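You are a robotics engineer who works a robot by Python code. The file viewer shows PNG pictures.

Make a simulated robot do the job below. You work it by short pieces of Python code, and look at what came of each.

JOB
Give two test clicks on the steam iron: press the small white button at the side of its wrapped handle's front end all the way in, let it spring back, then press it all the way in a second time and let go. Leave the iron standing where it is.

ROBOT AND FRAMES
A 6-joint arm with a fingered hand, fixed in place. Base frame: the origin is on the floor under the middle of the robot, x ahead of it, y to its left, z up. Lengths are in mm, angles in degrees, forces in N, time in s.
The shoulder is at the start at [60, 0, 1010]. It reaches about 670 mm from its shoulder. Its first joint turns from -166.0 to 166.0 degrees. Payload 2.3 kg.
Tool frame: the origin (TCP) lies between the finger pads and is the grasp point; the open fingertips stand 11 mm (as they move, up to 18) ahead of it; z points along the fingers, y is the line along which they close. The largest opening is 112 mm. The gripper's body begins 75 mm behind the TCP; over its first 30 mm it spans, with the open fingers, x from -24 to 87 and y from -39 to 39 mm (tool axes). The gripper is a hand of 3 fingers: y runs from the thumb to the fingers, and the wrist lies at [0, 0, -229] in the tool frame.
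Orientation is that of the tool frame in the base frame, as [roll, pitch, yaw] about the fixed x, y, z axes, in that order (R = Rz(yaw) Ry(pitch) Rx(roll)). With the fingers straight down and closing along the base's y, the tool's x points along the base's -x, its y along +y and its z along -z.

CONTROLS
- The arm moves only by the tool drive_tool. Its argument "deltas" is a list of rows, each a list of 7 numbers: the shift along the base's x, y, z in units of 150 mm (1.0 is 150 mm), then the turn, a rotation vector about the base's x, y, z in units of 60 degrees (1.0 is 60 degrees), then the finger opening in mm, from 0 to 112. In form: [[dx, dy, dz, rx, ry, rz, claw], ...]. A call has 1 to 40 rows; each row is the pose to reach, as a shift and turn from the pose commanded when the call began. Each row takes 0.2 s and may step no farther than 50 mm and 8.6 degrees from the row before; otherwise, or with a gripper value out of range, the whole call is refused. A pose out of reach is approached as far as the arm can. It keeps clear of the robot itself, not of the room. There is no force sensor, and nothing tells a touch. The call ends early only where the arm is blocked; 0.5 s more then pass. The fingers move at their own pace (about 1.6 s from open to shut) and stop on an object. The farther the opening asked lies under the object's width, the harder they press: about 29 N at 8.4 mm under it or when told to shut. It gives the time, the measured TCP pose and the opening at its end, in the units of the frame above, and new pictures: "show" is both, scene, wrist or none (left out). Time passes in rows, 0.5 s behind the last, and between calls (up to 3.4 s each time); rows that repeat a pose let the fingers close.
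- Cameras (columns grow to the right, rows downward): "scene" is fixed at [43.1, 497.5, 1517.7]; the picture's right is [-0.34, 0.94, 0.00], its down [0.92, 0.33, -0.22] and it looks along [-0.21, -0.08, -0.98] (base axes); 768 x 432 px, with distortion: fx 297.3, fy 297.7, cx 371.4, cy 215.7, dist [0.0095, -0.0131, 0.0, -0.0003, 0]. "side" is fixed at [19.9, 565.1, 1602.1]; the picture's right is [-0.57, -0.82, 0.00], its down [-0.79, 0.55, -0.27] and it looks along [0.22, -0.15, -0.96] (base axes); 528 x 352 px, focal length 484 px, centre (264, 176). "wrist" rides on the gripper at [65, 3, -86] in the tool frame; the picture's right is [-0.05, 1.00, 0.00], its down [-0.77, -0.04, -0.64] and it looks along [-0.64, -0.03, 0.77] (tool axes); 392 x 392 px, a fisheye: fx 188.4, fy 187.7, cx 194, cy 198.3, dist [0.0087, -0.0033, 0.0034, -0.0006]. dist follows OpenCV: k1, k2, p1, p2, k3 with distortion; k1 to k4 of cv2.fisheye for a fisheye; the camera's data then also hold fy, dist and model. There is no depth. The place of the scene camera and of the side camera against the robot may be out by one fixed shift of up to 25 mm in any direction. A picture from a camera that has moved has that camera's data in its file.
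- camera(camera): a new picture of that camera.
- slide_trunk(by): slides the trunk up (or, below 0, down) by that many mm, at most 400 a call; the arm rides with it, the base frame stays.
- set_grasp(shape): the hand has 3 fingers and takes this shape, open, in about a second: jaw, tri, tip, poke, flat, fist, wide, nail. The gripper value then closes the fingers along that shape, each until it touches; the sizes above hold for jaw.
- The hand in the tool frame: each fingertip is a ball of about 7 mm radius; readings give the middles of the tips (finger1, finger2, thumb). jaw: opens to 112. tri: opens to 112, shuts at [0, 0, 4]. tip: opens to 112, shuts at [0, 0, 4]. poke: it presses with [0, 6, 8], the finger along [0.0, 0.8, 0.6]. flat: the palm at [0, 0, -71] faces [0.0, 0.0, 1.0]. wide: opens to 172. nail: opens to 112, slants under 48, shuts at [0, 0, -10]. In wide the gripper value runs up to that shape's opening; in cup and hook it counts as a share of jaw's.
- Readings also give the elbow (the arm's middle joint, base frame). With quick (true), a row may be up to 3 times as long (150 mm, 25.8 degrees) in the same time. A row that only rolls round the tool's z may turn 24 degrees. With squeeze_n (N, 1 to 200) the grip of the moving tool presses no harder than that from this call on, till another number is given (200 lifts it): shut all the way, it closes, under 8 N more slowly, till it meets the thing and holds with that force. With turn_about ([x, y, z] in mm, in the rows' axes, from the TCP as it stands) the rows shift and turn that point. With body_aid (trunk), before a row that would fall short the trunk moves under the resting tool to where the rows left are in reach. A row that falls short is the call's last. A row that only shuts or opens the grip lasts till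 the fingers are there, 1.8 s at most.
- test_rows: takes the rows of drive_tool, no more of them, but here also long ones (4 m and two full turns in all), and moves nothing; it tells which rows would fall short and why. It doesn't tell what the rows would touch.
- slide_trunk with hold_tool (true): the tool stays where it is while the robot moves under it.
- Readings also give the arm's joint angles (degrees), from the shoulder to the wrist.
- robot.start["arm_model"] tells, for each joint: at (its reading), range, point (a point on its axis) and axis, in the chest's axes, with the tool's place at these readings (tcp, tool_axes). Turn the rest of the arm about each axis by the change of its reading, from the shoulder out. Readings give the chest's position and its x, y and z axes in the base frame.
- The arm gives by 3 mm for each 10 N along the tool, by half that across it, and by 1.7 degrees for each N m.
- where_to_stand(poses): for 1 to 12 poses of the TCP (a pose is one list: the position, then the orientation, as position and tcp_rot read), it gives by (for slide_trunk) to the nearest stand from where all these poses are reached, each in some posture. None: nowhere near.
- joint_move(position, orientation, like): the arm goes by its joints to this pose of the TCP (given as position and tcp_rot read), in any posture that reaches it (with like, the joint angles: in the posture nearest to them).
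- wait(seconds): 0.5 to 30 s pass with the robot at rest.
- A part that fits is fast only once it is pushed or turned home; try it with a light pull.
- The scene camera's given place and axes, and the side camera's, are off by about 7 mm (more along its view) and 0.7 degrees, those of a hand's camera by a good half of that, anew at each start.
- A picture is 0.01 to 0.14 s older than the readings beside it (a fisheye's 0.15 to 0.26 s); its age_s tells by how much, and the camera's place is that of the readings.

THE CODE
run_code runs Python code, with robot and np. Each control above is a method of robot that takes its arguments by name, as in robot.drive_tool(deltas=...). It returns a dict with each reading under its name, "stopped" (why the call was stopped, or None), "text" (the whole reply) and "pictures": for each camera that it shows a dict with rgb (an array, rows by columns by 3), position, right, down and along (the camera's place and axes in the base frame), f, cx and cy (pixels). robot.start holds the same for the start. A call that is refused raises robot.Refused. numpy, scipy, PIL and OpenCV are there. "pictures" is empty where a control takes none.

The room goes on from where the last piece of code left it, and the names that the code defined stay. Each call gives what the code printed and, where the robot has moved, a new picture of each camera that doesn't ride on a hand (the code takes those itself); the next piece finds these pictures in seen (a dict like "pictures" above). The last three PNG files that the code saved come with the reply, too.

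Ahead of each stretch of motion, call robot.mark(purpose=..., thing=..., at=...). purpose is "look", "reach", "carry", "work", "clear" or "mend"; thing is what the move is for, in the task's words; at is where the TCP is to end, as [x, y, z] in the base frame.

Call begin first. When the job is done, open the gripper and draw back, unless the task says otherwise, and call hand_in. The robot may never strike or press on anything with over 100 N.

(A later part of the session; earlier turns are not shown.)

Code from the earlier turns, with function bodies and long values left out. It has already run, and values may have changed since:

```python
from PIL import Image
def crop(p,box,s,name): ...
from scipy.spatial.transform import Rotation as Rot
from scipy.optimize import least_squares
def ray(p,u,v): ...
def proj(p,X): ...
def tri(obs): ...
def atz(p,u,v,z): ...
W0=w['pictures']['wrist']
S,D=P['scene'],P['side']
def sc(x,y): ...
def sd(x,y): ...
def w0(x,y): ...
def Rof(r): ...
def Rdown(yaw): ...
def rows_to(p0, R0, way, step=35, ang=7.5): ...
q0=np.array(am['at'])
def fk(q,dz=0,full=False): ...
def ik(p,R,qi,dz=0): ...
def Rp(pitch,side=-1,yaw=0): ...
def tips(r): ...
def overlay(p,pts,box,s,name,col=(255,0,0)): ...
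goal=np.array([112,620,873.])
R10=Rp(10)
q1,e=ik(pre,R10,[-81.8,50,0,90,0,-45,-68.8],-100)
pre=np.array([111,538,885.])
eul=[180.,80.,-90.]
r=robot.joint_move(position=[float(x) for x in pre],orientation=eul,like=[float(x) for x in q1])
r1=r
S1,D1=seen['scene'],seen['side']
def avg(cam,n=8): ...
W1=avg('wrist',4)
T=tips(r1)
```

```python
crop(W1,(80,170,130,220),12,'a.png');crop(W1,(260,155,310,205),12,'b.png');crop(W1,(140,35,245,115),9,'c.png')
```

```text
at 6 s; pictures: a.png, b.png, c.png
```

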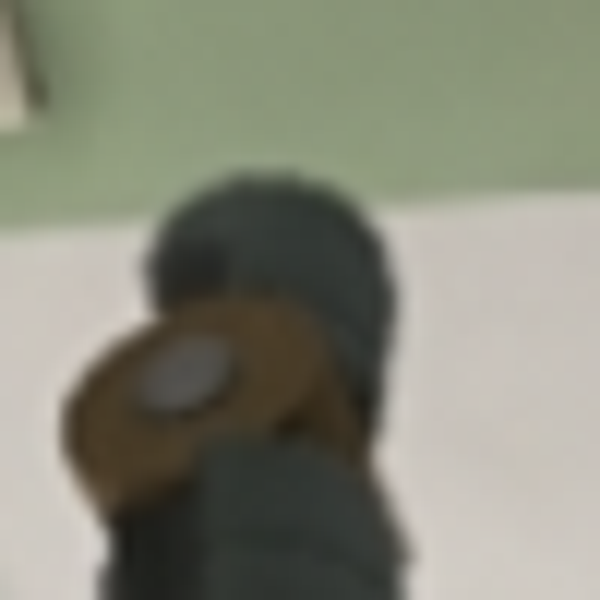

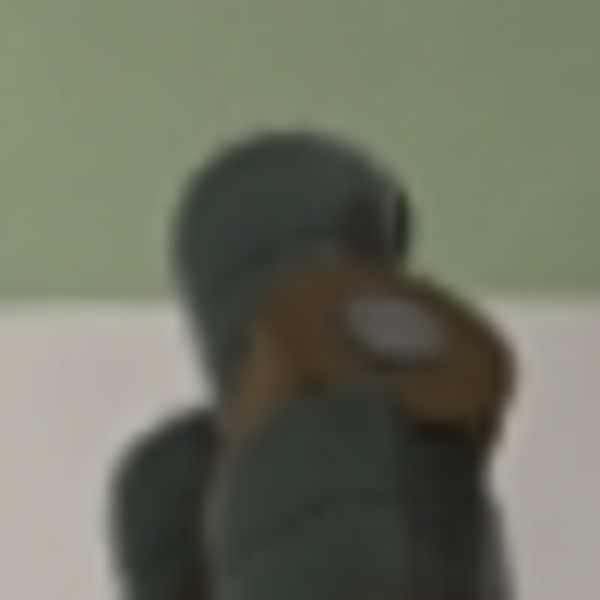

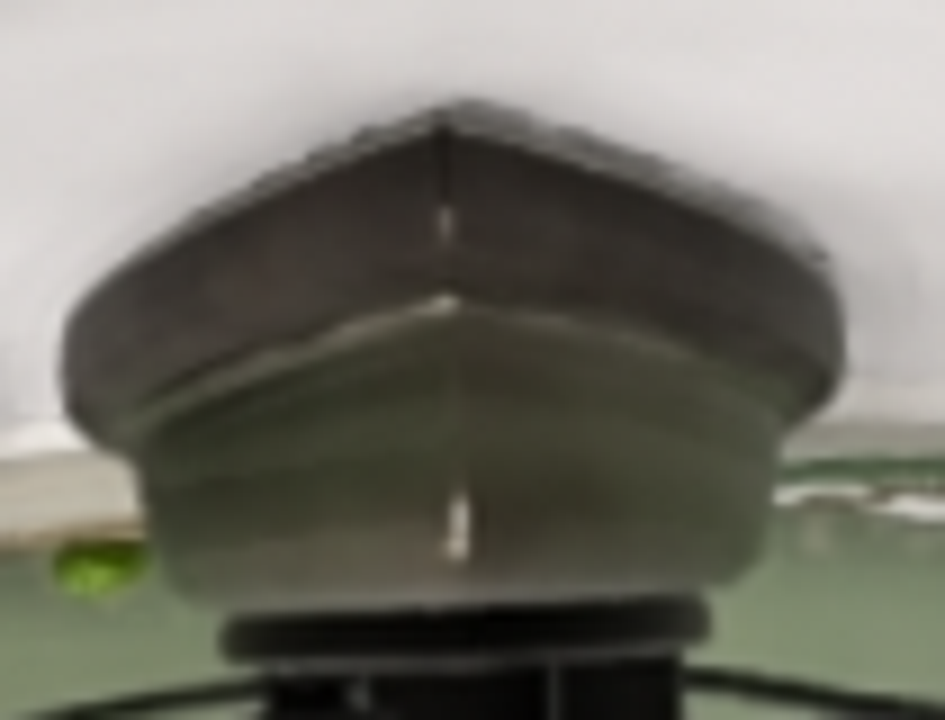

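```python
def px(o,s,x,y): return np.array([o[0]+(x+.5)/s-.5,o[1]+(y+.5)/s-.5])
def adj(p,d):
    q=dict(p);A=np.stack([p['right'],p['down'],p['along']],1)
    q['position']=p['position']+A@d[:3];B=A@Rot.from_rotvec(np.radians(d[3:6])).as_matrix()
    q['right'],q['down'],q['along']=B.T;return q
T0=tips(robot.start);T1=tips(r1)
known=[('w',W1,T1[2],px((80,170),12,271,295),.7),('w',W1,T1[0],px((260,155),12,292,250),.7),('w',W1,T1[1],px((260,155),12,220,518),1.2),
 ('s',S,T1[2],px((340,280),9,255,725),.5),('s',S,T1[1],px((340,280),9,460,150),.5),
 ('d',D,T1[2],px((160,195),8,434,140),.5),('d',D,T1[1],px((160,195),8,805,712),.5),
 ('s',S,T0[0],px((170,320),6,625,265),.7),('s',S,T0[1],px((170,320),6,592,345),.7),
 ('d',D,T0[0],px((250,30),6,215,513),.7),('d',D,T0[1],px((250,30),6,160,440),.7)]
# free points: 0 iron tip low, 1 front disc centre, 2 button front outer top, 3 button rear outer top, 4 paper corner
free=[('s',S,0,px((340,280),9,452,410),.7),('d',D,0,px((160,195),8,538,555),.7),('w',W1,0,px((140,35),9,445,125),2),('w',W0,0,px((300,45),8,78,204),.7),
 ('s',S,1,px((340,280),9,614,500),.7),('d',D,1,px((160,195),8,378,612),.7),('w',W1,1,px((160,120),12,467,614),.4),('w',W0,1,px((300,45),8,462,268),1.5),
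 ('s',S,2,px((340,280),9,617,625),.7),('d',D,2,px((160,195),8,257,541),.7),('w',W1,2,px((160,120),12,187,600),.5),
 ('s',S,3,px((340,280),9,722,670),.7),('d',D,3,px((160,195),8,150,612),.7),
 ('s',S,4,np.array([349,396.]),1.5),('d',D,4,np.array([191,173.]),1.5),('w',W0,4,np.array([282.3,146]),1.5)]
X0=np.array([[115,572,765],[110,600,875],[133,610,878],[133,635,878],[296,535,760.]])
def cams(x): return {'w':x[0:6],'s':x[6:12],'d':x[12:18]}
def camf(c,p,x):
    q=adj(p,cams(x)[c])
    if c!='w': q['position']=q['position']+x[18:21]
    return q
def res(x):
    X=x[21:].reshape(-1,3);r=[]
    for c,p,Pt,uv,s in known: r+=list((proj(camf(c,p,x),Pt)[0]-uv)/s)
    for c,p,i,uv,s in free: r+=list((proj(camf(c,p,x),X[i])[0]-uv)/s)
    r+=list(x[0:6]/[2.5,2.5,6,.3,.3,.3])+list(x[6:12]/[4,4,8,.5,.5,.5])+list(x[12:18]/[4,4,8,.5,.5,.5])+list(x[18:21]/12)
    r.append((X[2,2]-X[3,2])/.5)
    return np.array(r)
sol=least_squares(res,np.r_[np.zeros(21),X0.ravel()]);x=sol.x
print(cams(x),x[18:21]);print(x[21:].reshape(-1,3));print(sol.fun)
C=np.linalg.inv(sol.jac.T@sol.jac);print(np.sqrt(np.diag(C))[21:].reshape(-1,3))
Wc=camf('w',W1,x)
def aty(p,uv,y):
    o,d=ray(p,*uv);return o+d*(y-o[1])/d[1]
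X=x[21:].reshape(-1,3)
for nm,(a,b),y in [('disc L',(275,614),X[1,1]),('disc R',(660,614),X[1,1]),('disc top',(467,797),X[1,1]),('disc bot',(467,435),X[1,1]),('btn top',(187,600),X[2,1]),('btn bot',(187,497),X[2,1]),('btn rear bot',(200,425),X[3,1])]:
    print(nm,aty(Wc,px((160,120),12,a,b),y))
```

```text
{'w': array([  1. ,  -1.3, -11.8,   0.2,   0.3,  -0. ]), 's': array([ 2.1,  1.7,  4.6,  0.2,  0.3, -0. ]), 'd': array([ 3. , -1.1, -4.1, -0.2, -0.1,  0.2])} [-3.7 -4.2 -1.9]
[[109.8 568.9 787.8]
 [105.5 597.5 892. ]
 [128.7 607.7 893.5]
 [129.8 630.8 893.5]
 [281.4 533.4 779.8]]
[ 0.7  0.5  0.4 -0.4 -0.2 -0.6  0.7 -0.9  0.3  1.4 -0.6  0.7 -1.1 -1.4
 -0.   0.1 -0.4 -0.   0.  -0.7  1.2  0.1 -0.6 -0.5  0.4  0.6 -1.  -0.3
  1.   0.2 -0.7 -0.2  0.1  1.  -0.3  0.   0.3  0.3  0.7  0.1  0.7  0.3
 -0.4  0.1  0.1 -0.   0.  -0.  -0.3 -0.2 -0.4 -0.2  0.2 -0.4  0.4 -0.5
 -2.   0.5  0.9 -0.   0.5  0.4  0.6  0.3  0.6 -0.1  0.7 -0.3 -0.5 -0.5
 -0.1  0.4 -0.3 -0.3 -0.2  0. ]
[[0.8 1.1 1.6]
 [0.5 0.9 0.6]
 [0.5 0.9 0.7]
 [0.9 1.  0.9]
 [3.5 2.3 8.6]]
disc L [120.4 597.5 891.3]
disc R [ 90.2 597.5 892.5]
disc top [106.  597.5 907.9]
disc bot [104.9 597.5 877.3]
btn top [128.5 607.7 893.4]
btn bot [127.8 607.7 884.4]
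btn rear bot [128.8 630.8 884.8]
at 6 s; pictures: none, as the robot has not moved
```

```python
tgt=np.array([110.5,610.5,891.5]);d=tgt-np.array(r1['position'])
ts=[.1,.3,.55,.78,.93,1];ws=[98,84,72,62,56,56]
rows=[[float(v) for v in d*t/150]+[0,0,0,wd] for t,wd in zip(ts,ws)]
t=robot.test_rows(deltas=rows);print(t['text'])
if 'would fall short: row' not in t['text']:
    robot.mark(purpose='reach',thing="small white button on the steam iron's handle",at=[float(v) for v in tgt])
    r2=robot.drive_tool(deltas=rows);print(r2['text']);print(tips(r2))
    W2=avg('wrist',4);crop(W2,(130,120,260,250),8,'a.png')
    S2=avg('scene',3);D2=avg('side',3)
    crop(S2,(370,305,460,380),10,'b.png');crop(D2,(150,230,250,315),10,'c.png')
```

```text
every row is in reach
fingertips at the last pose, as now bent (base frame): [[49.0, 614.0, 881.0], [49.0, 618.0, 901.0], [175.0, 615.0, 891.0]]
time: 7.7
position: [111.0, 611.5, 890.5]
tcp_rot: [179.6, 79.7, -90.2]
width: 58.5
shape: jaw
fingertips: [[10.1, 34.3, 5.4], [-9.6, 34.1, 3.8], [0.7, -37.6, 4.5]]
joint angles: [-86.0, 49.6, 0.0, 77.3, -0.6, -31.5, -76.4]
elbow: [74.7, 194.9, 1036.2]
joints allow a turn about the tool's z of: [240.0, -100.0]
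trunk travel left (down, up): [-265.0, 325.0]
chest position: [23.1, 5.3, 912.2]
chest axes: [[0.9997, 0.0, -0.0256], [-0.0002, 1.0, -0.0063], [0.0256, 0.0063, 0.9997]]
[[ 76.7 614.9 879.6]
 [ 76.9 616.8 899.3]
 [148.6 615.9 889. ]]
at 8 s; pictures: scene, side, a.png, b.png, c.png
```

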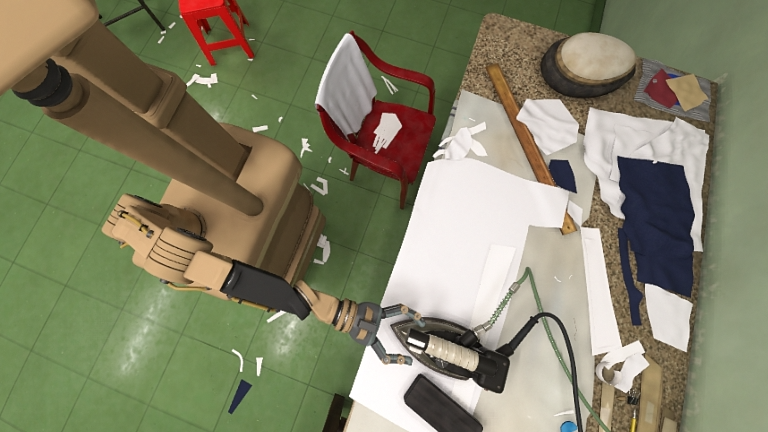

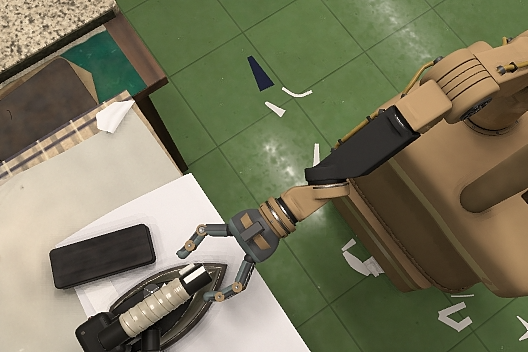

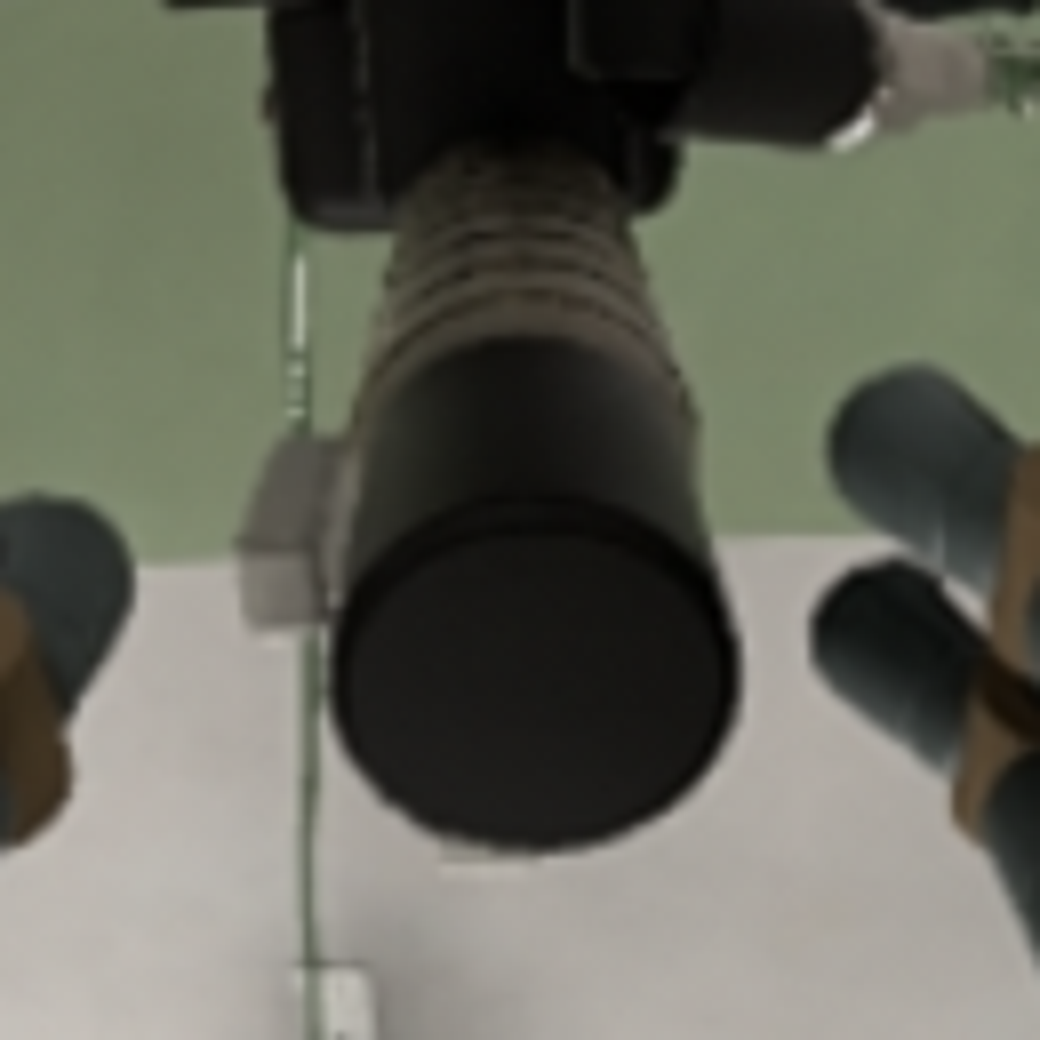

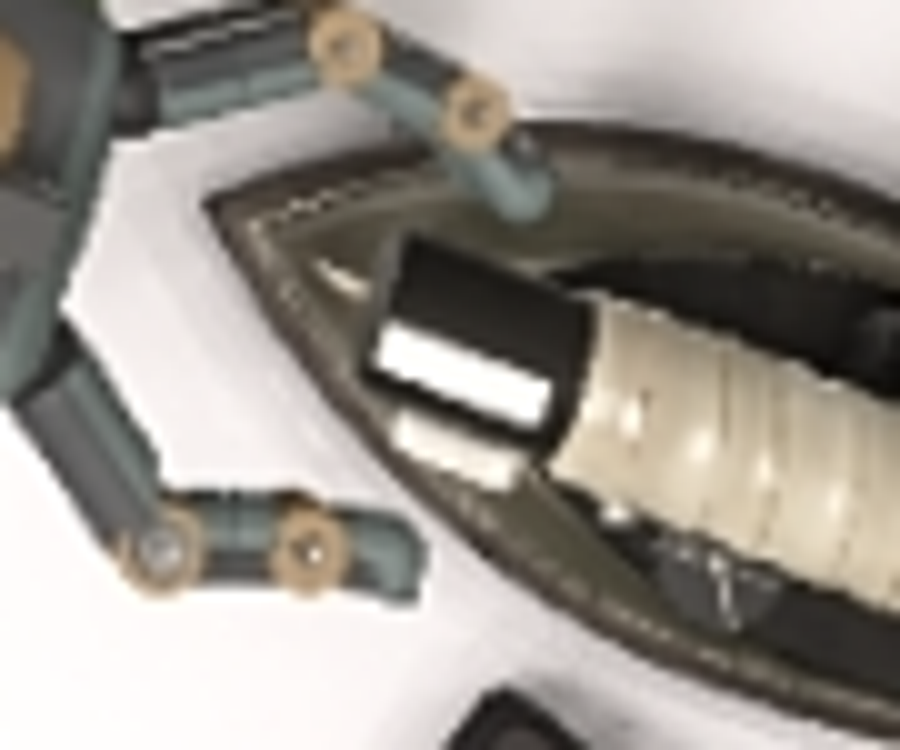

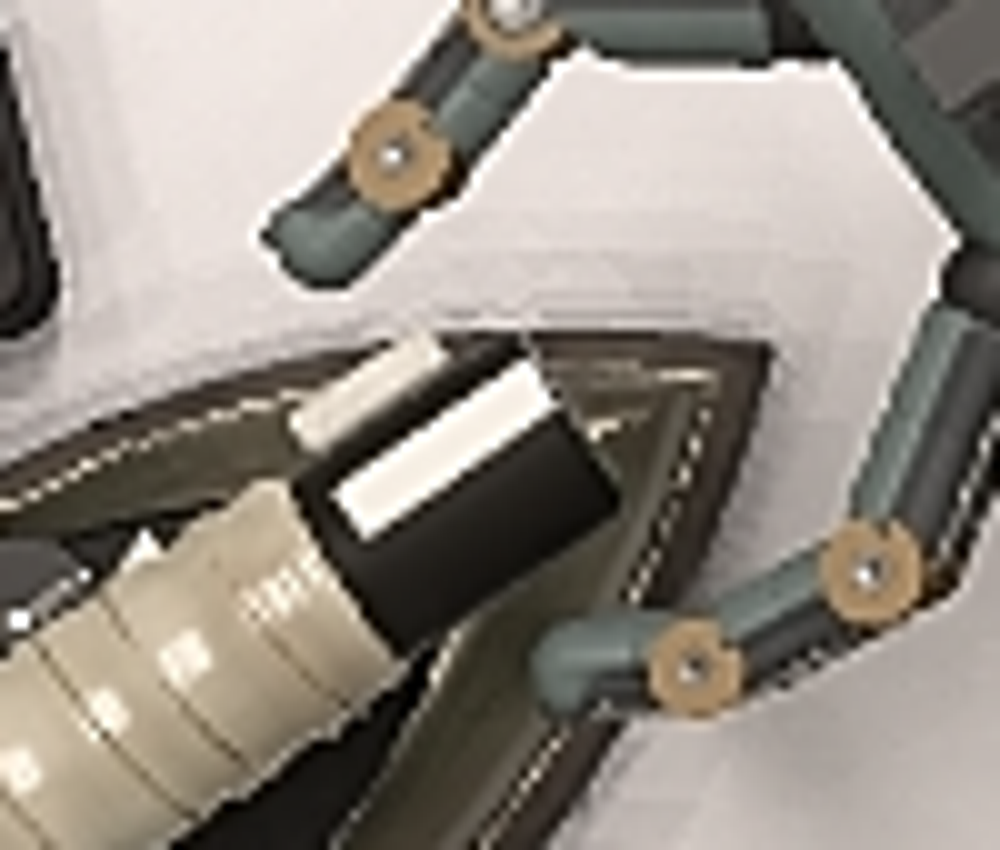

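```python
T2=tips(r2);o=(130,120)
known+=[('w',W2,T2[2],px(o,8,47,581),.6),('w',W2,T2[0],px(o,8,911,448),.6),('w',W2,T2[1],px(o,8,887,636),.6),
 ('s',S,T2[2],px((370,305),10,385,552),.5),('s',S,T2[1],px((370,305),10,520,190),.5),
 ('d',D,T2[2],px((150,230),10,318,245),.5),('d',D,T2[1],px((150,230),10,575,665),.5)]
free+=[('w',W2,1,px(o,8,537,675),.6),('w',W2,2,px(o,8,248,630),.5),
 ('w',W2,5,px(o,8,237,545),.5),('w',W1,5,px((160,120),12,187,497),.5),('w',W2,6,px(o,8,285,437),.5),('w',W1,6,px((160,120),12,200,425),.5)]
def res2(x):
    X=x[21:].reshape(-1,3)
    return np.r_[res(x),(X[5,:2]-X[2,:2])/.3,(X[6,:2]-X[3,:2])/.3,(X[5,2]-X[6,2])/.3]
sol=least_squares(res2,np.r_[x,128,608,884,129,631,884]);x=sol.x;X=x[21:].reshape(-1,3)
print(cams(x),x[18:21]);print(X);print(sol.fun)
print('button centre',X[[2,3,5,6]].mean(0));print(T2)
Wc=camf('w',W2,x)
for nm,(a,b) in [('L',(332,675)),('R',(742,675)),('top',(537,852)),('bot',(537,498))]: print(nm,aty(Wc,px(o,8,a,b),X[1,1]))
print('button base',aty(Wc,px(o,8,308,560),X[2,1]))
```

```text
{'w': array([  1.7,  -0.5, -12.1,   0.7,  -0.2,   0.1]), 's': array([2. , 1.6, 4.7, 0.2, 0.4, 0.1]), 'd': array([ 2.8, -1.2, -4.6, -0.3, -0. ,  0.3])} [-3.3 -4.  -0.4]
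[[109.6 569.6 786.3]
 [106.5 598.7 891.1]
 [129.7 608.9 891.8]
 [129.7 632.1 891.8]
 [283.4 533.9 773. ]
 [129.5 608.9 883.8]
 [129.6 632.2 883.8]]
[ 1.9  1.3  0.9 -0.2  0.3 -0.4  0.2 -1.5 -0.6  1.   0.2  0.4 -0.1 -2.2
  0.  -0.  -0.2 -0.2  0.1 -0.5  1.3  0.3 -0.1 -0.9 -1.1 -1.7 -0.6  1.4
  1.5  0.7 -0.4  1.  -0.3  1.  -1.1 -0.4 -0.8 -1.   0.7  0.7 -1.  -0.5
  1.4  1.  -0.7  0.1 -0.5  0.6 -1.1 -1.2  0.5  0.8  0.7  0.3  0.3  0.1
 -0.7 -2.   0.3 -0.6  0.1  0.6 -0.3 -0.4 -0.4 -0.   0.1  0.   1.1  1.1
  0.8  1.3  0.7 -0.  -1.8  0.1 -0.6  0.2  0.3 -0.2  0.7 -0.2 -2.   2.2
 -0.7  0.3  0.5  0.4  0.6  0.3  0.8  0.2  0.7 -0.3 -0.6 -0.6 -0.1  0.6
 -0.3 -0.3 -0.  -0.1 -0.5  0.  -0.3  0.1 -0. ]
button centre [129.6 620.5 887.8]
[[ 76.7 614.9 879.6]
 [ 76.9 616.8 899.3]
 [148.6 615.9 889. ]]
L [121.7 598.7 889.9]
R [ 91.9 598.7 891.3]
top [107.5 598.7 906.6]
bot [106.2 598.7 876.6]
button base [124.3 608.9 885.3]
at 8 s; pictures: none, as the robot has not moved
```

```python
d=np.array([-0.8,3.8,-0.8]);dd=[float(v) for v in d/150]+[0,0,0]
at=[float(v) for v in np.array(r2['position'])+d]
robot.mark(purpose='work',thing="small white button on the steam iron: first press",at=at)
r3=robot.drive_tool(deltas=[dd+[48],dd+[0]],squeeze_n=15);print(r3['text']);print(tips(r3))
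def shots():
    W=avg('wrist',4);crop(W,(130,120,260,250),8,'a.png')
    S_=avg('scene',3);D_=avg('side',3)
    crop(S_,(370,305,460,380),10,'b.png');crop(D_,(150,230,250,315),10,'c.png');return W,S_,D_
W3,S3,D3=shots()
```

```text
time: 10.3
position: [109.4, 615.6, 890.4]
tcp_rot: [179.3, 79.8, -90.3]
width: 29.4
shape: jaw
fingertips: [[10.1, 15.6, 4.7], [-9.6, 19.6, 3.8], [0.1, -24.7, 2.8]]
joint angles: [-85.9, 50.6, 0.0, 75.6, -1.4, -31.0, -75.8]
elbow: [74.0, 196.1, 1035.9]
joints allow a turn about the tool's z of: [240.0, -100.0]
trunk travel left (down, up): [-265.0, 325.0]
chest position: [22.4, 5.8, 913.2]
chest axes: [[0.9997, 0.0002, -0.0252], [-0.0004, 1.0, -0.0074], [0.0252, 0.0075, 0.9997]]
[[ 93.8 618.3 879.7]
 [ 89.8 620.9 899.2]
 [134.1 618.5 889.8]]
at 10 s; pictures: scene, side, a.png, b.png, c.png
```

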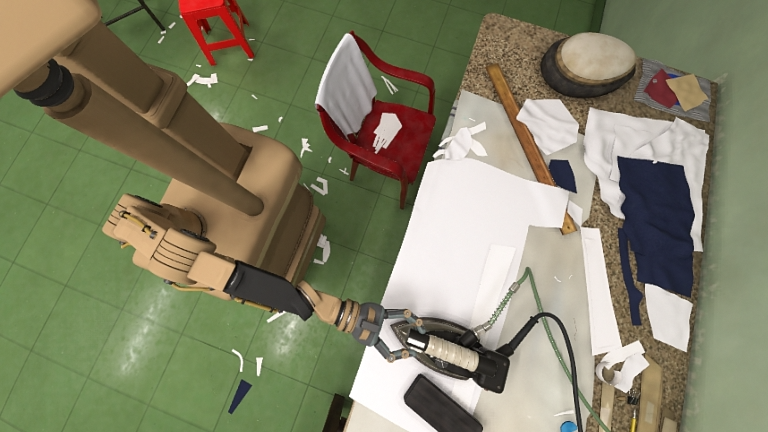

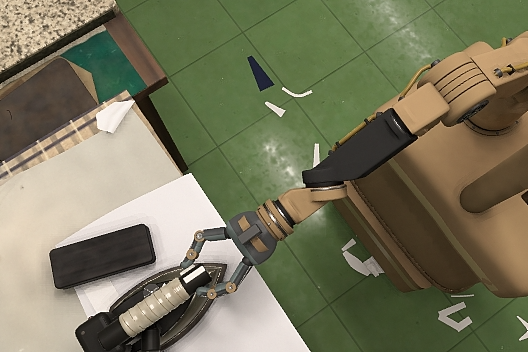

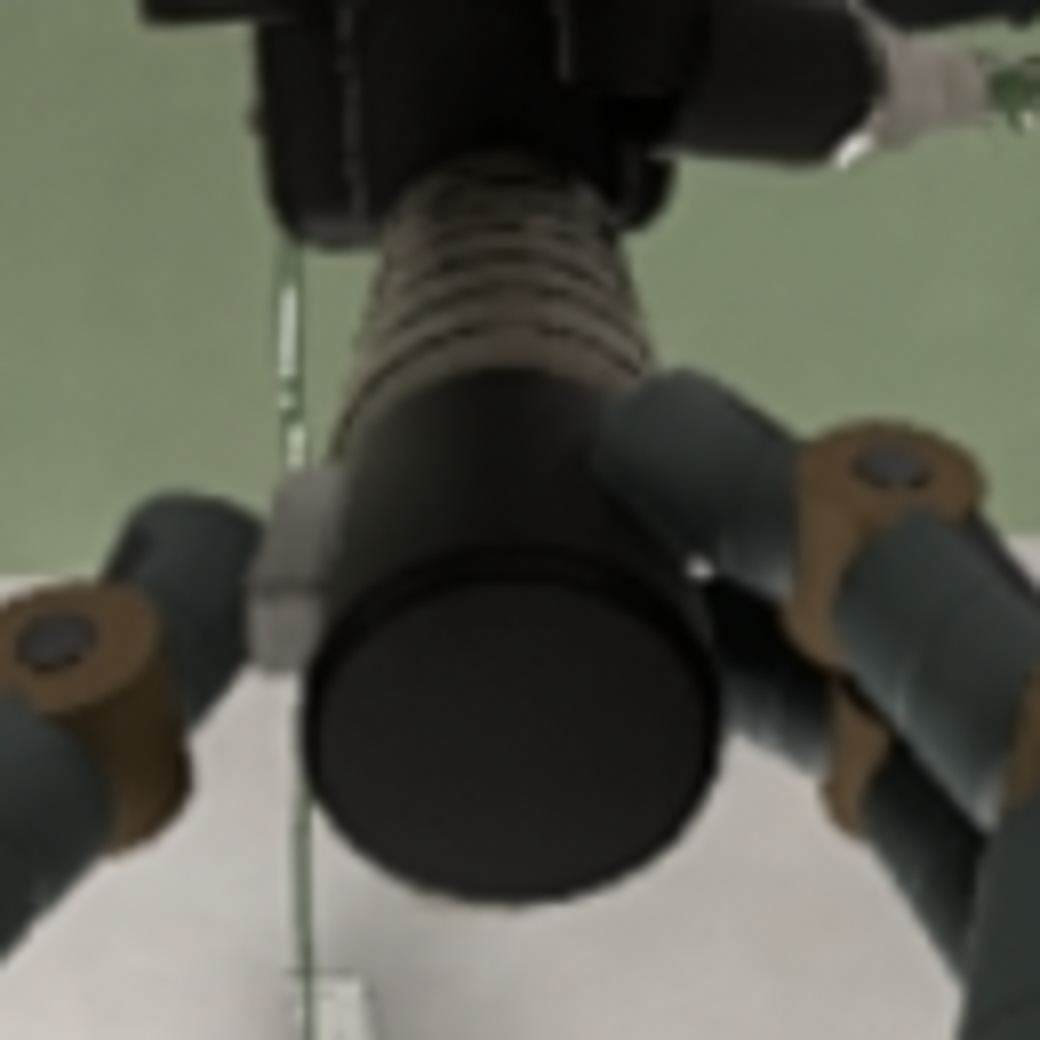

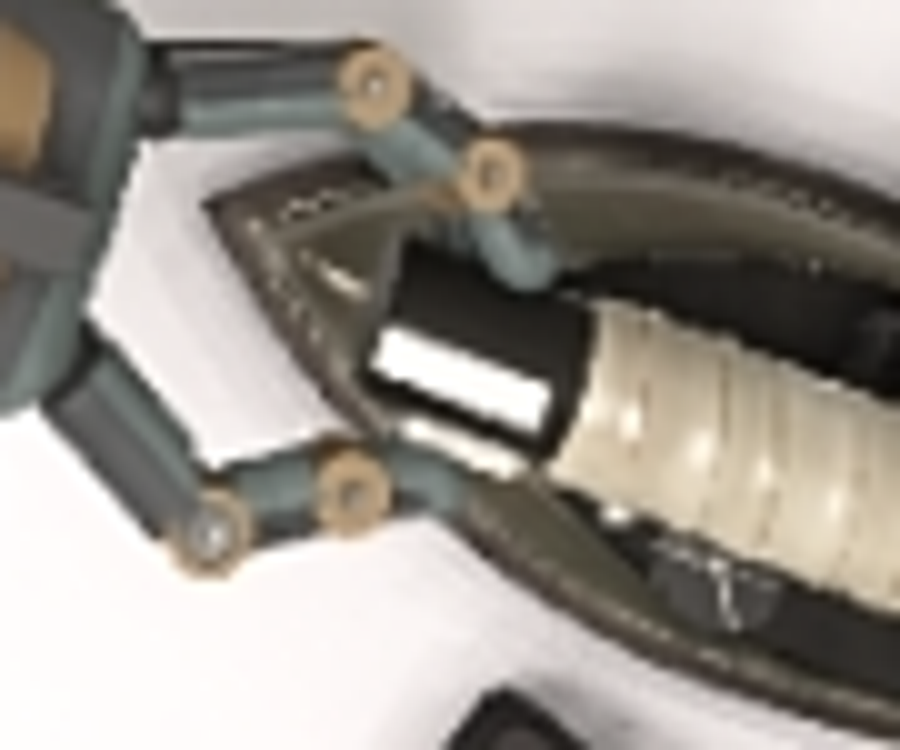

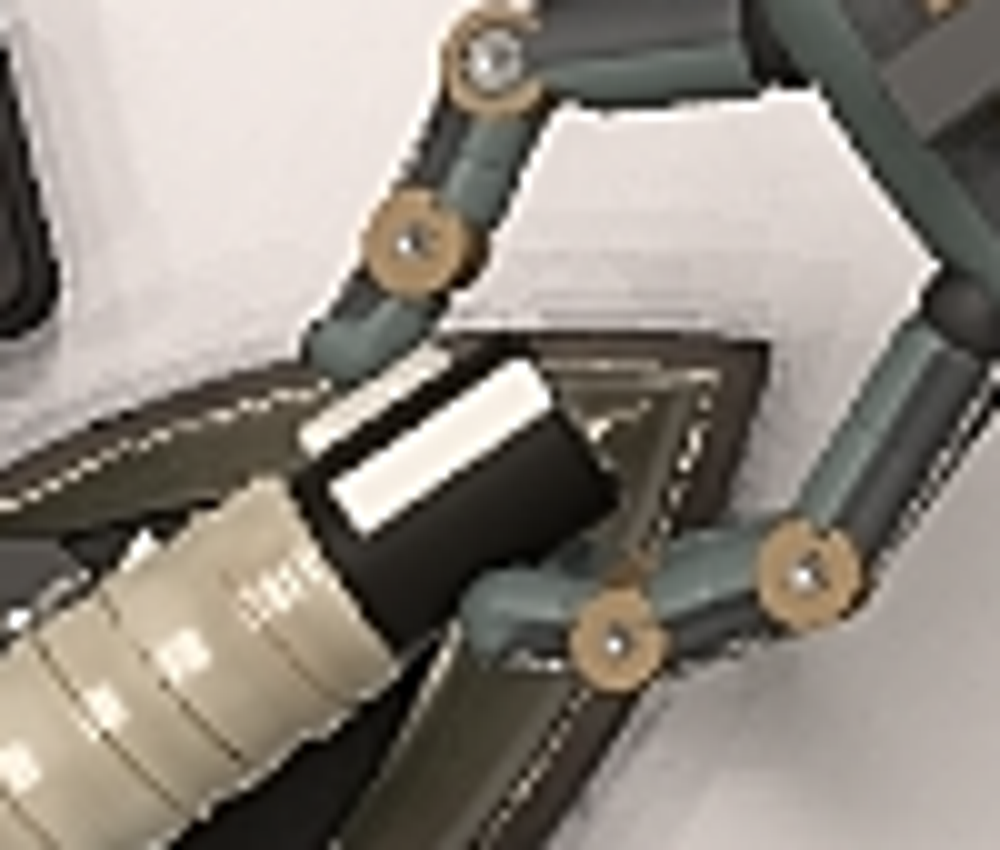

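```python
r4=robot.drive_tool(deltas=[[0,0,0,0,0,0,0]],squeeze_n=25);print(r4['text']);print(tips(r4))
W4,S4,D4=shots()
def strip(ps,box,s,name):
    ims=[np.array(Image.fromarray(p['rgb']).crop(box).resize(((box[2]-box[0])*s,(box[3]-box[1])*s),Image.BICUBIC)) for p in ps]
    Image.fromarray(np.hstack(ims)).save(name)
strip([W2,W3,W4],(150,165,185,225),14,'a.png');strip([D2,D3,D4],(172,255,215,298),12,'b.png')
```

```text
time: 10.8
position: [109.6, 615.6, 890.3]
tcp_rot: [179.3, 79.8, -90.3]
width: 28.2
shape: jaw
fingertips: [[10.0, 13.7, 4.0], [-9.6, 19.6, 3.8], [0.0, -22.3, 3.6]]
joint angles: [-85.9, 50.6, 0.0, 75.7, -1.4, -31.1, -75.8]
elbow: [74.0, 196.1, 1035.9]
joints allow a turn about the tool's z of: [240.0, -100.0]
trunk travel left (down, up): [-265.0, 325.0]
chest position: [22.4, 6.0, 913.2]
chest axes: [[0.9997, 0.0002, -0.0252], [-0.0004, 1.0, -0.0077], [0.0252, 0.0077, 0.9997]]
[[ 95.9 617.7 879.8]
 [ 90.  620.9 899.1]
 [131.9 619.3 889.6]]
at 11 s; pictures: scene, side, c.png, a.png, b.png
```

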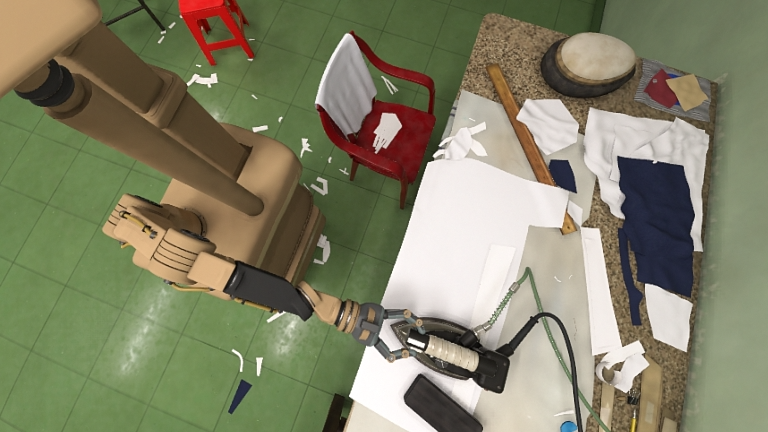

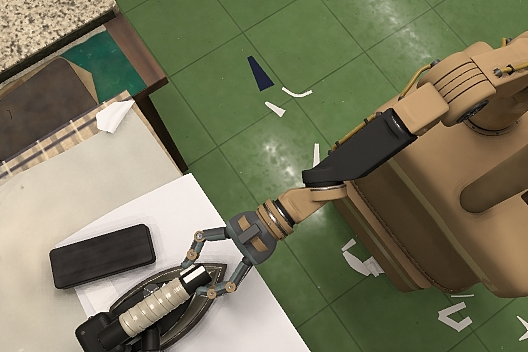

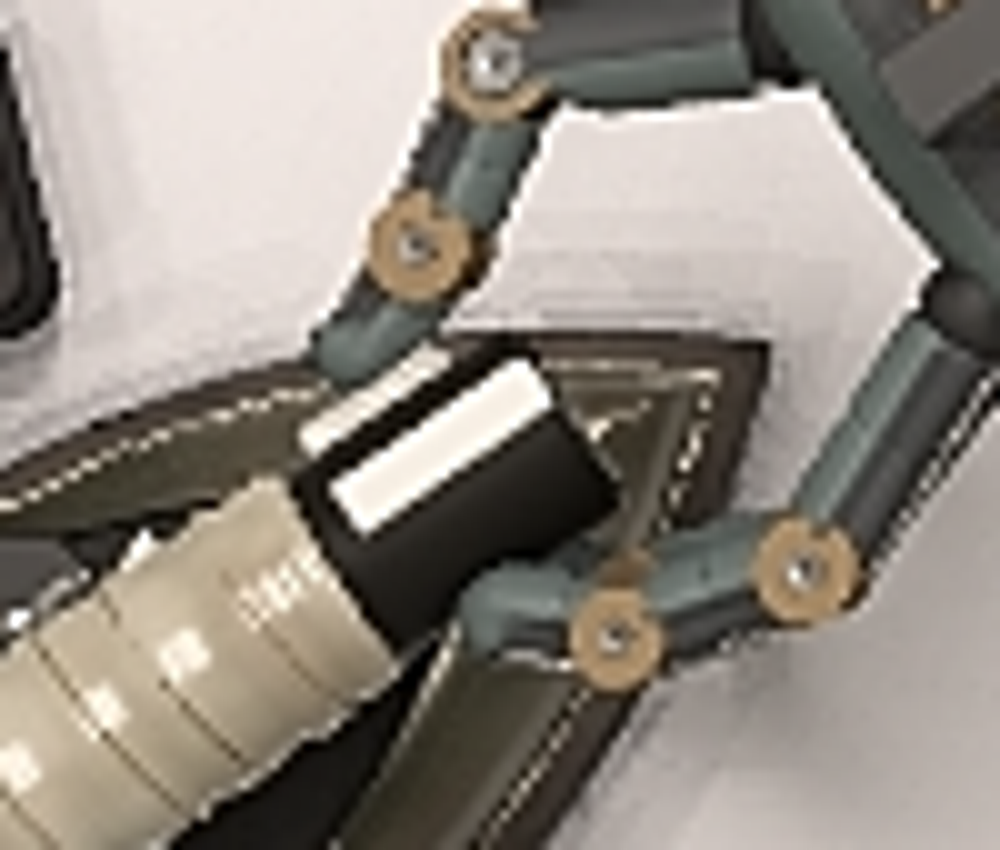

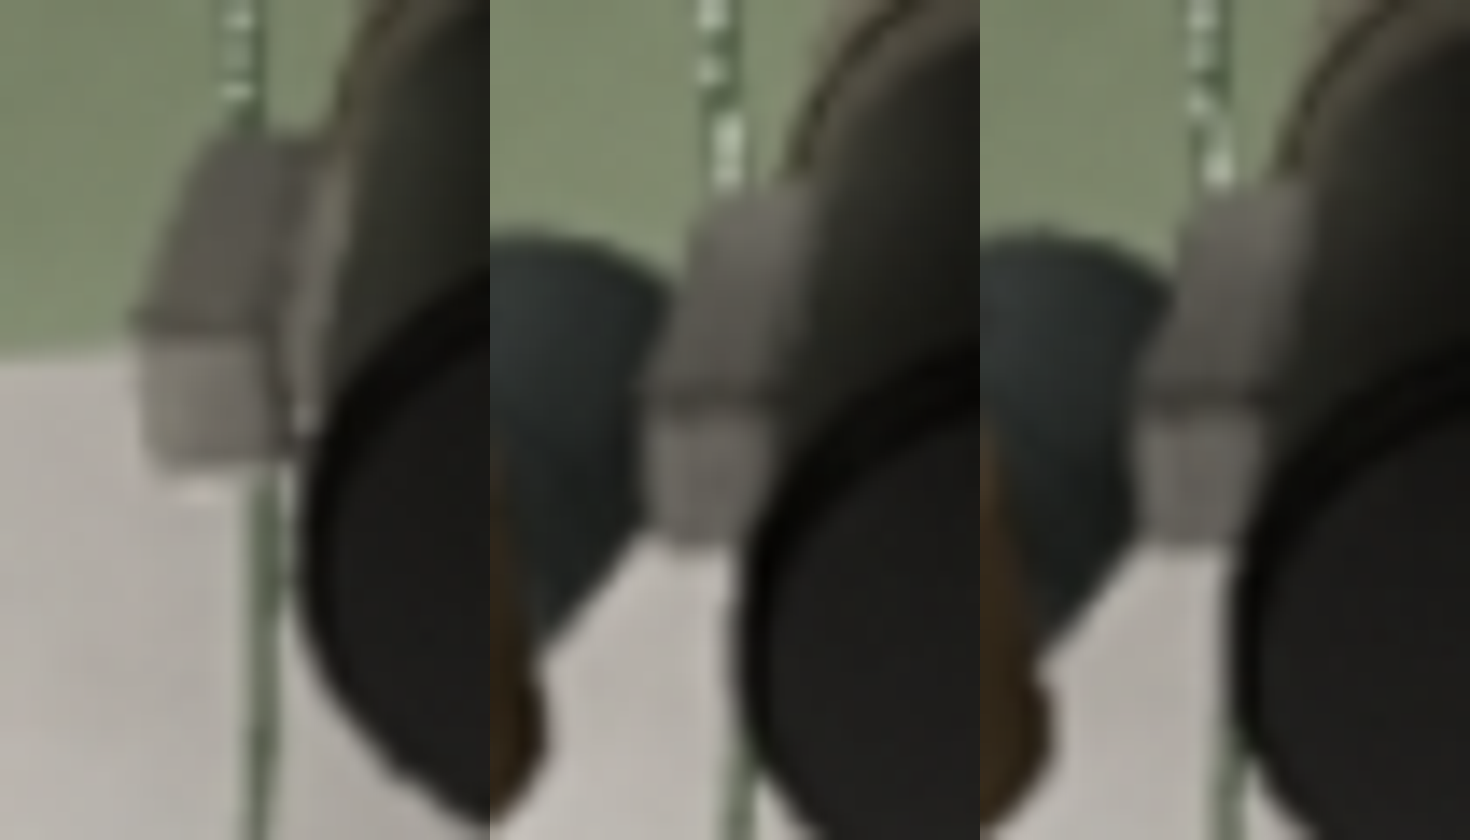

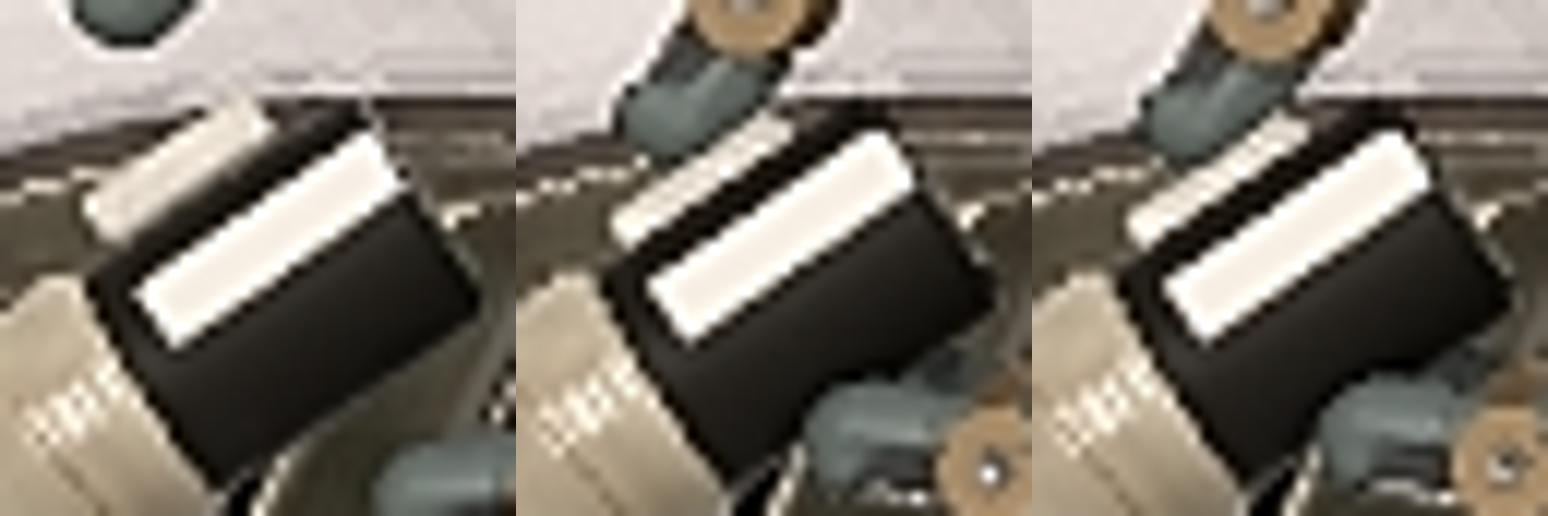

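```python
robot.mark(purpose='work',thing="small white button on the steam iron: let it spring back",at=at)
r5=robot.drive_tool(deltas=[[0,0,0,0,0,0,48]]);print(r5['text']);print(tips(r5))
W5,S5,D5=shots()
strip([W2,W4,W5],(150,165,185,225),14,'a.png');strip([D2,D4,D5],(172,255,215,298),12,'b.png')
```

```text
time: 12.3
position: [109.4, 616.6, 890.3]
tcp_rot: [178.6, 79.9, -91.0]
width: 49.4
shape: jaw
fingertips: [[10.0, 31.1, 3.9], [-9.9, 30.9, 4.4], [-0.4, -32.4, 2.8]]
joint angles: [-86.0, 50.8, 0.0, 75.3, -1.3, -30.8, -75.9]
elbow: [75.4, 194.6, 1031.7]
joints allow a turn about the tool's z of: [240.0, -100.0]
trunk travel left (down, up): [-265.0, 325.0]
chest position: [22.3, 4.7, 914.7]
chest axes: [[0.9997, -0.0002, -0.0256], [0.0, 1.0, -0.0064], [0.0256, 0.0064, 0.9997]]
[[ 78.2 618.5 879.9]
 [ 78.5 622.5 899.4]
 [141.8 619.6 890.1]]
at 12 s; pictures: scene, side, c.png, a.png, b.png
```

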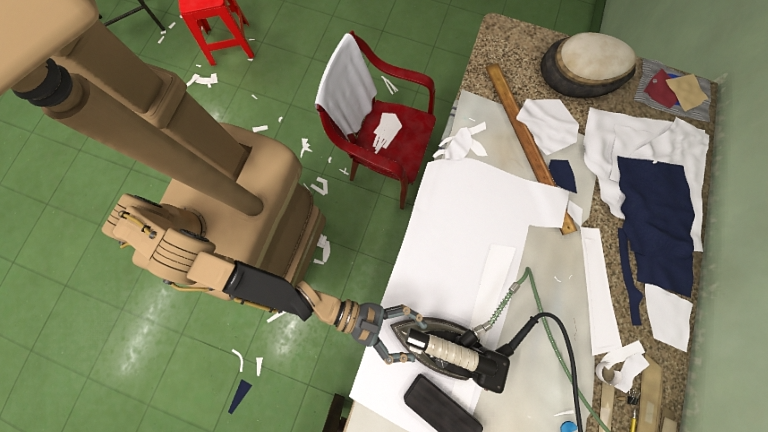

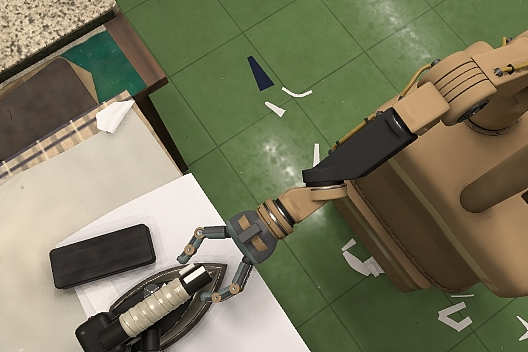

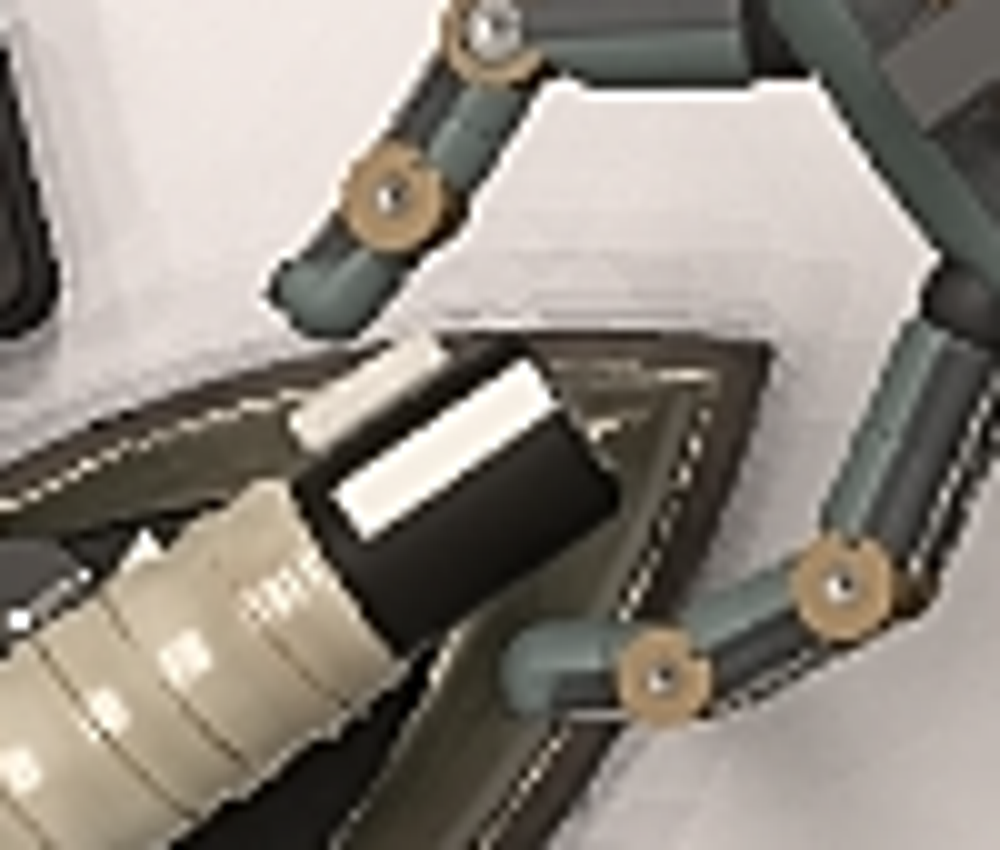

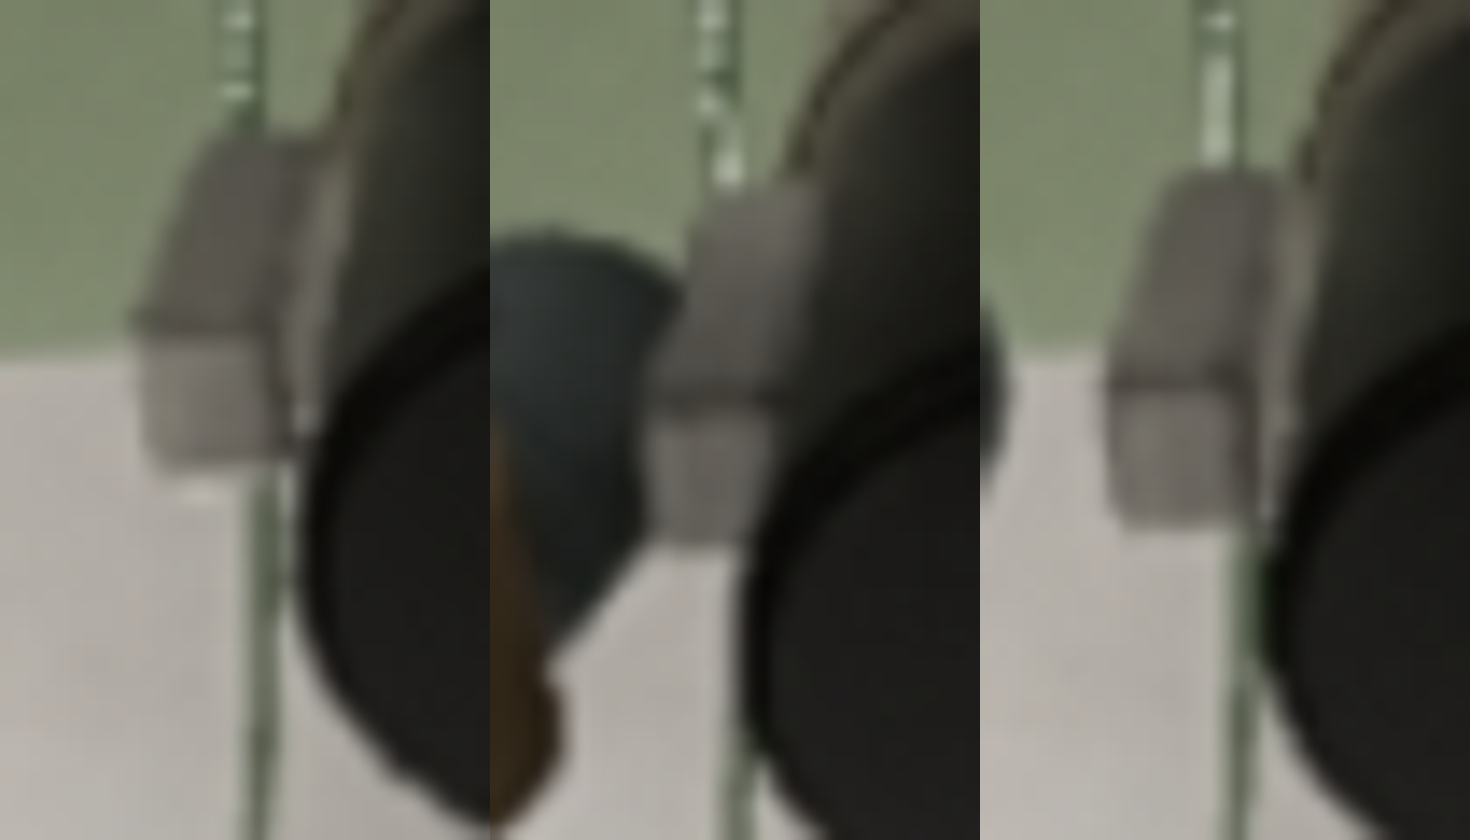

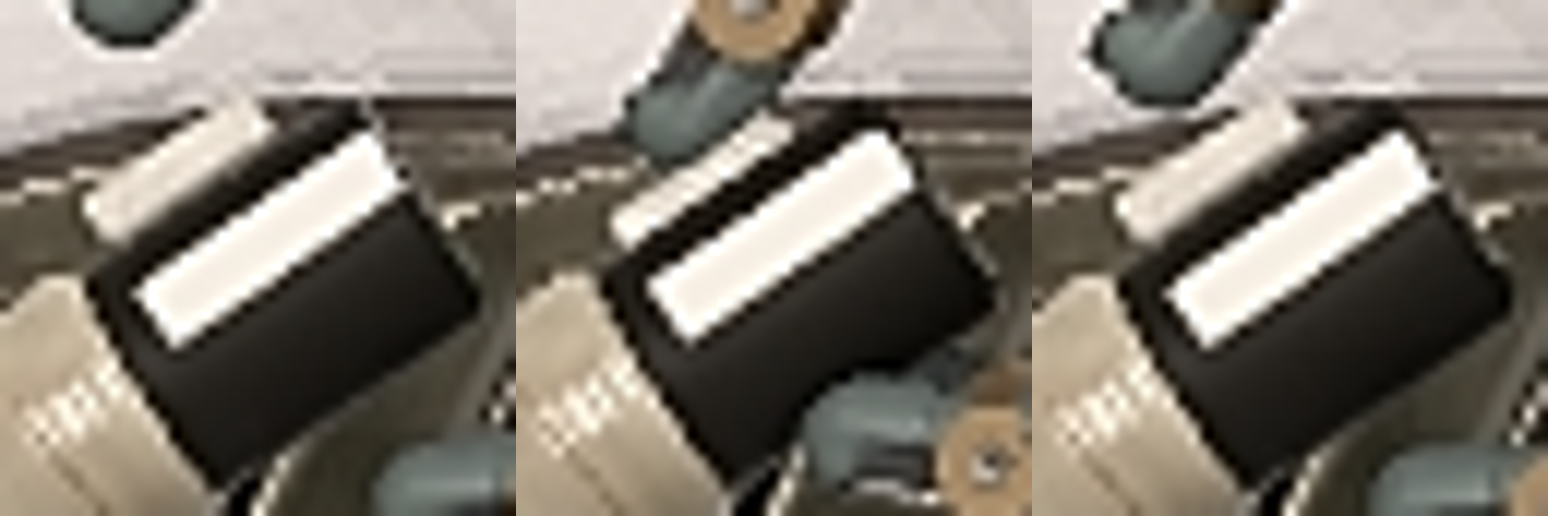

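```python
robot.mark(purpose='work',thing="small white button on the steam iron: second press",at=at)
r6=robot.drive_tool(deltas=[[0,0,0,0,0,0,0]],squeeze_n=20);print(r6['text']);print(tips(r6))
W6,S6,D6=shots()
strip([W4,W5,W6],(150,165,185,225),14,'a.png');strip([D4,D5,D6],(172,255,215,298),12,'b.png')
```

```text
time: 13.6
position: [109.1, 616.6, 890.3]
tcp_rot: [178.6, 79.9, -91.0]
width: 33.9
shape: jaw
fingertips: [[9.5, 19.3, 4.9], [-9.2, 22.2, 5.3], [0.2, -28.2, 2.7]]
joint angles: [-86.0, 50.8, 0.0, 75.3, -1.3, -30.8, -75.9]
elbow: [75.4, 194.6, 1031.7]
joints allow a turn about the tool's z of: [240.0, -100.0]
trunk travel left (down, up): [-265.0, 325.0]
chest position: [22.2, 4.7, 914.7]
chest axes: [[0.9997, 0.0001, -0.0254], [-0.0002, 1.0, -0.0064], [0.0254, 0.0064, 0.9997]]
[[ 89.7 619.6 880.2]
 [ 86.9 623.3 898.5]
 [137.3 619.4 889.5]]
at 14 s; pictures: scene, side, c.png, a.png, b.png
```

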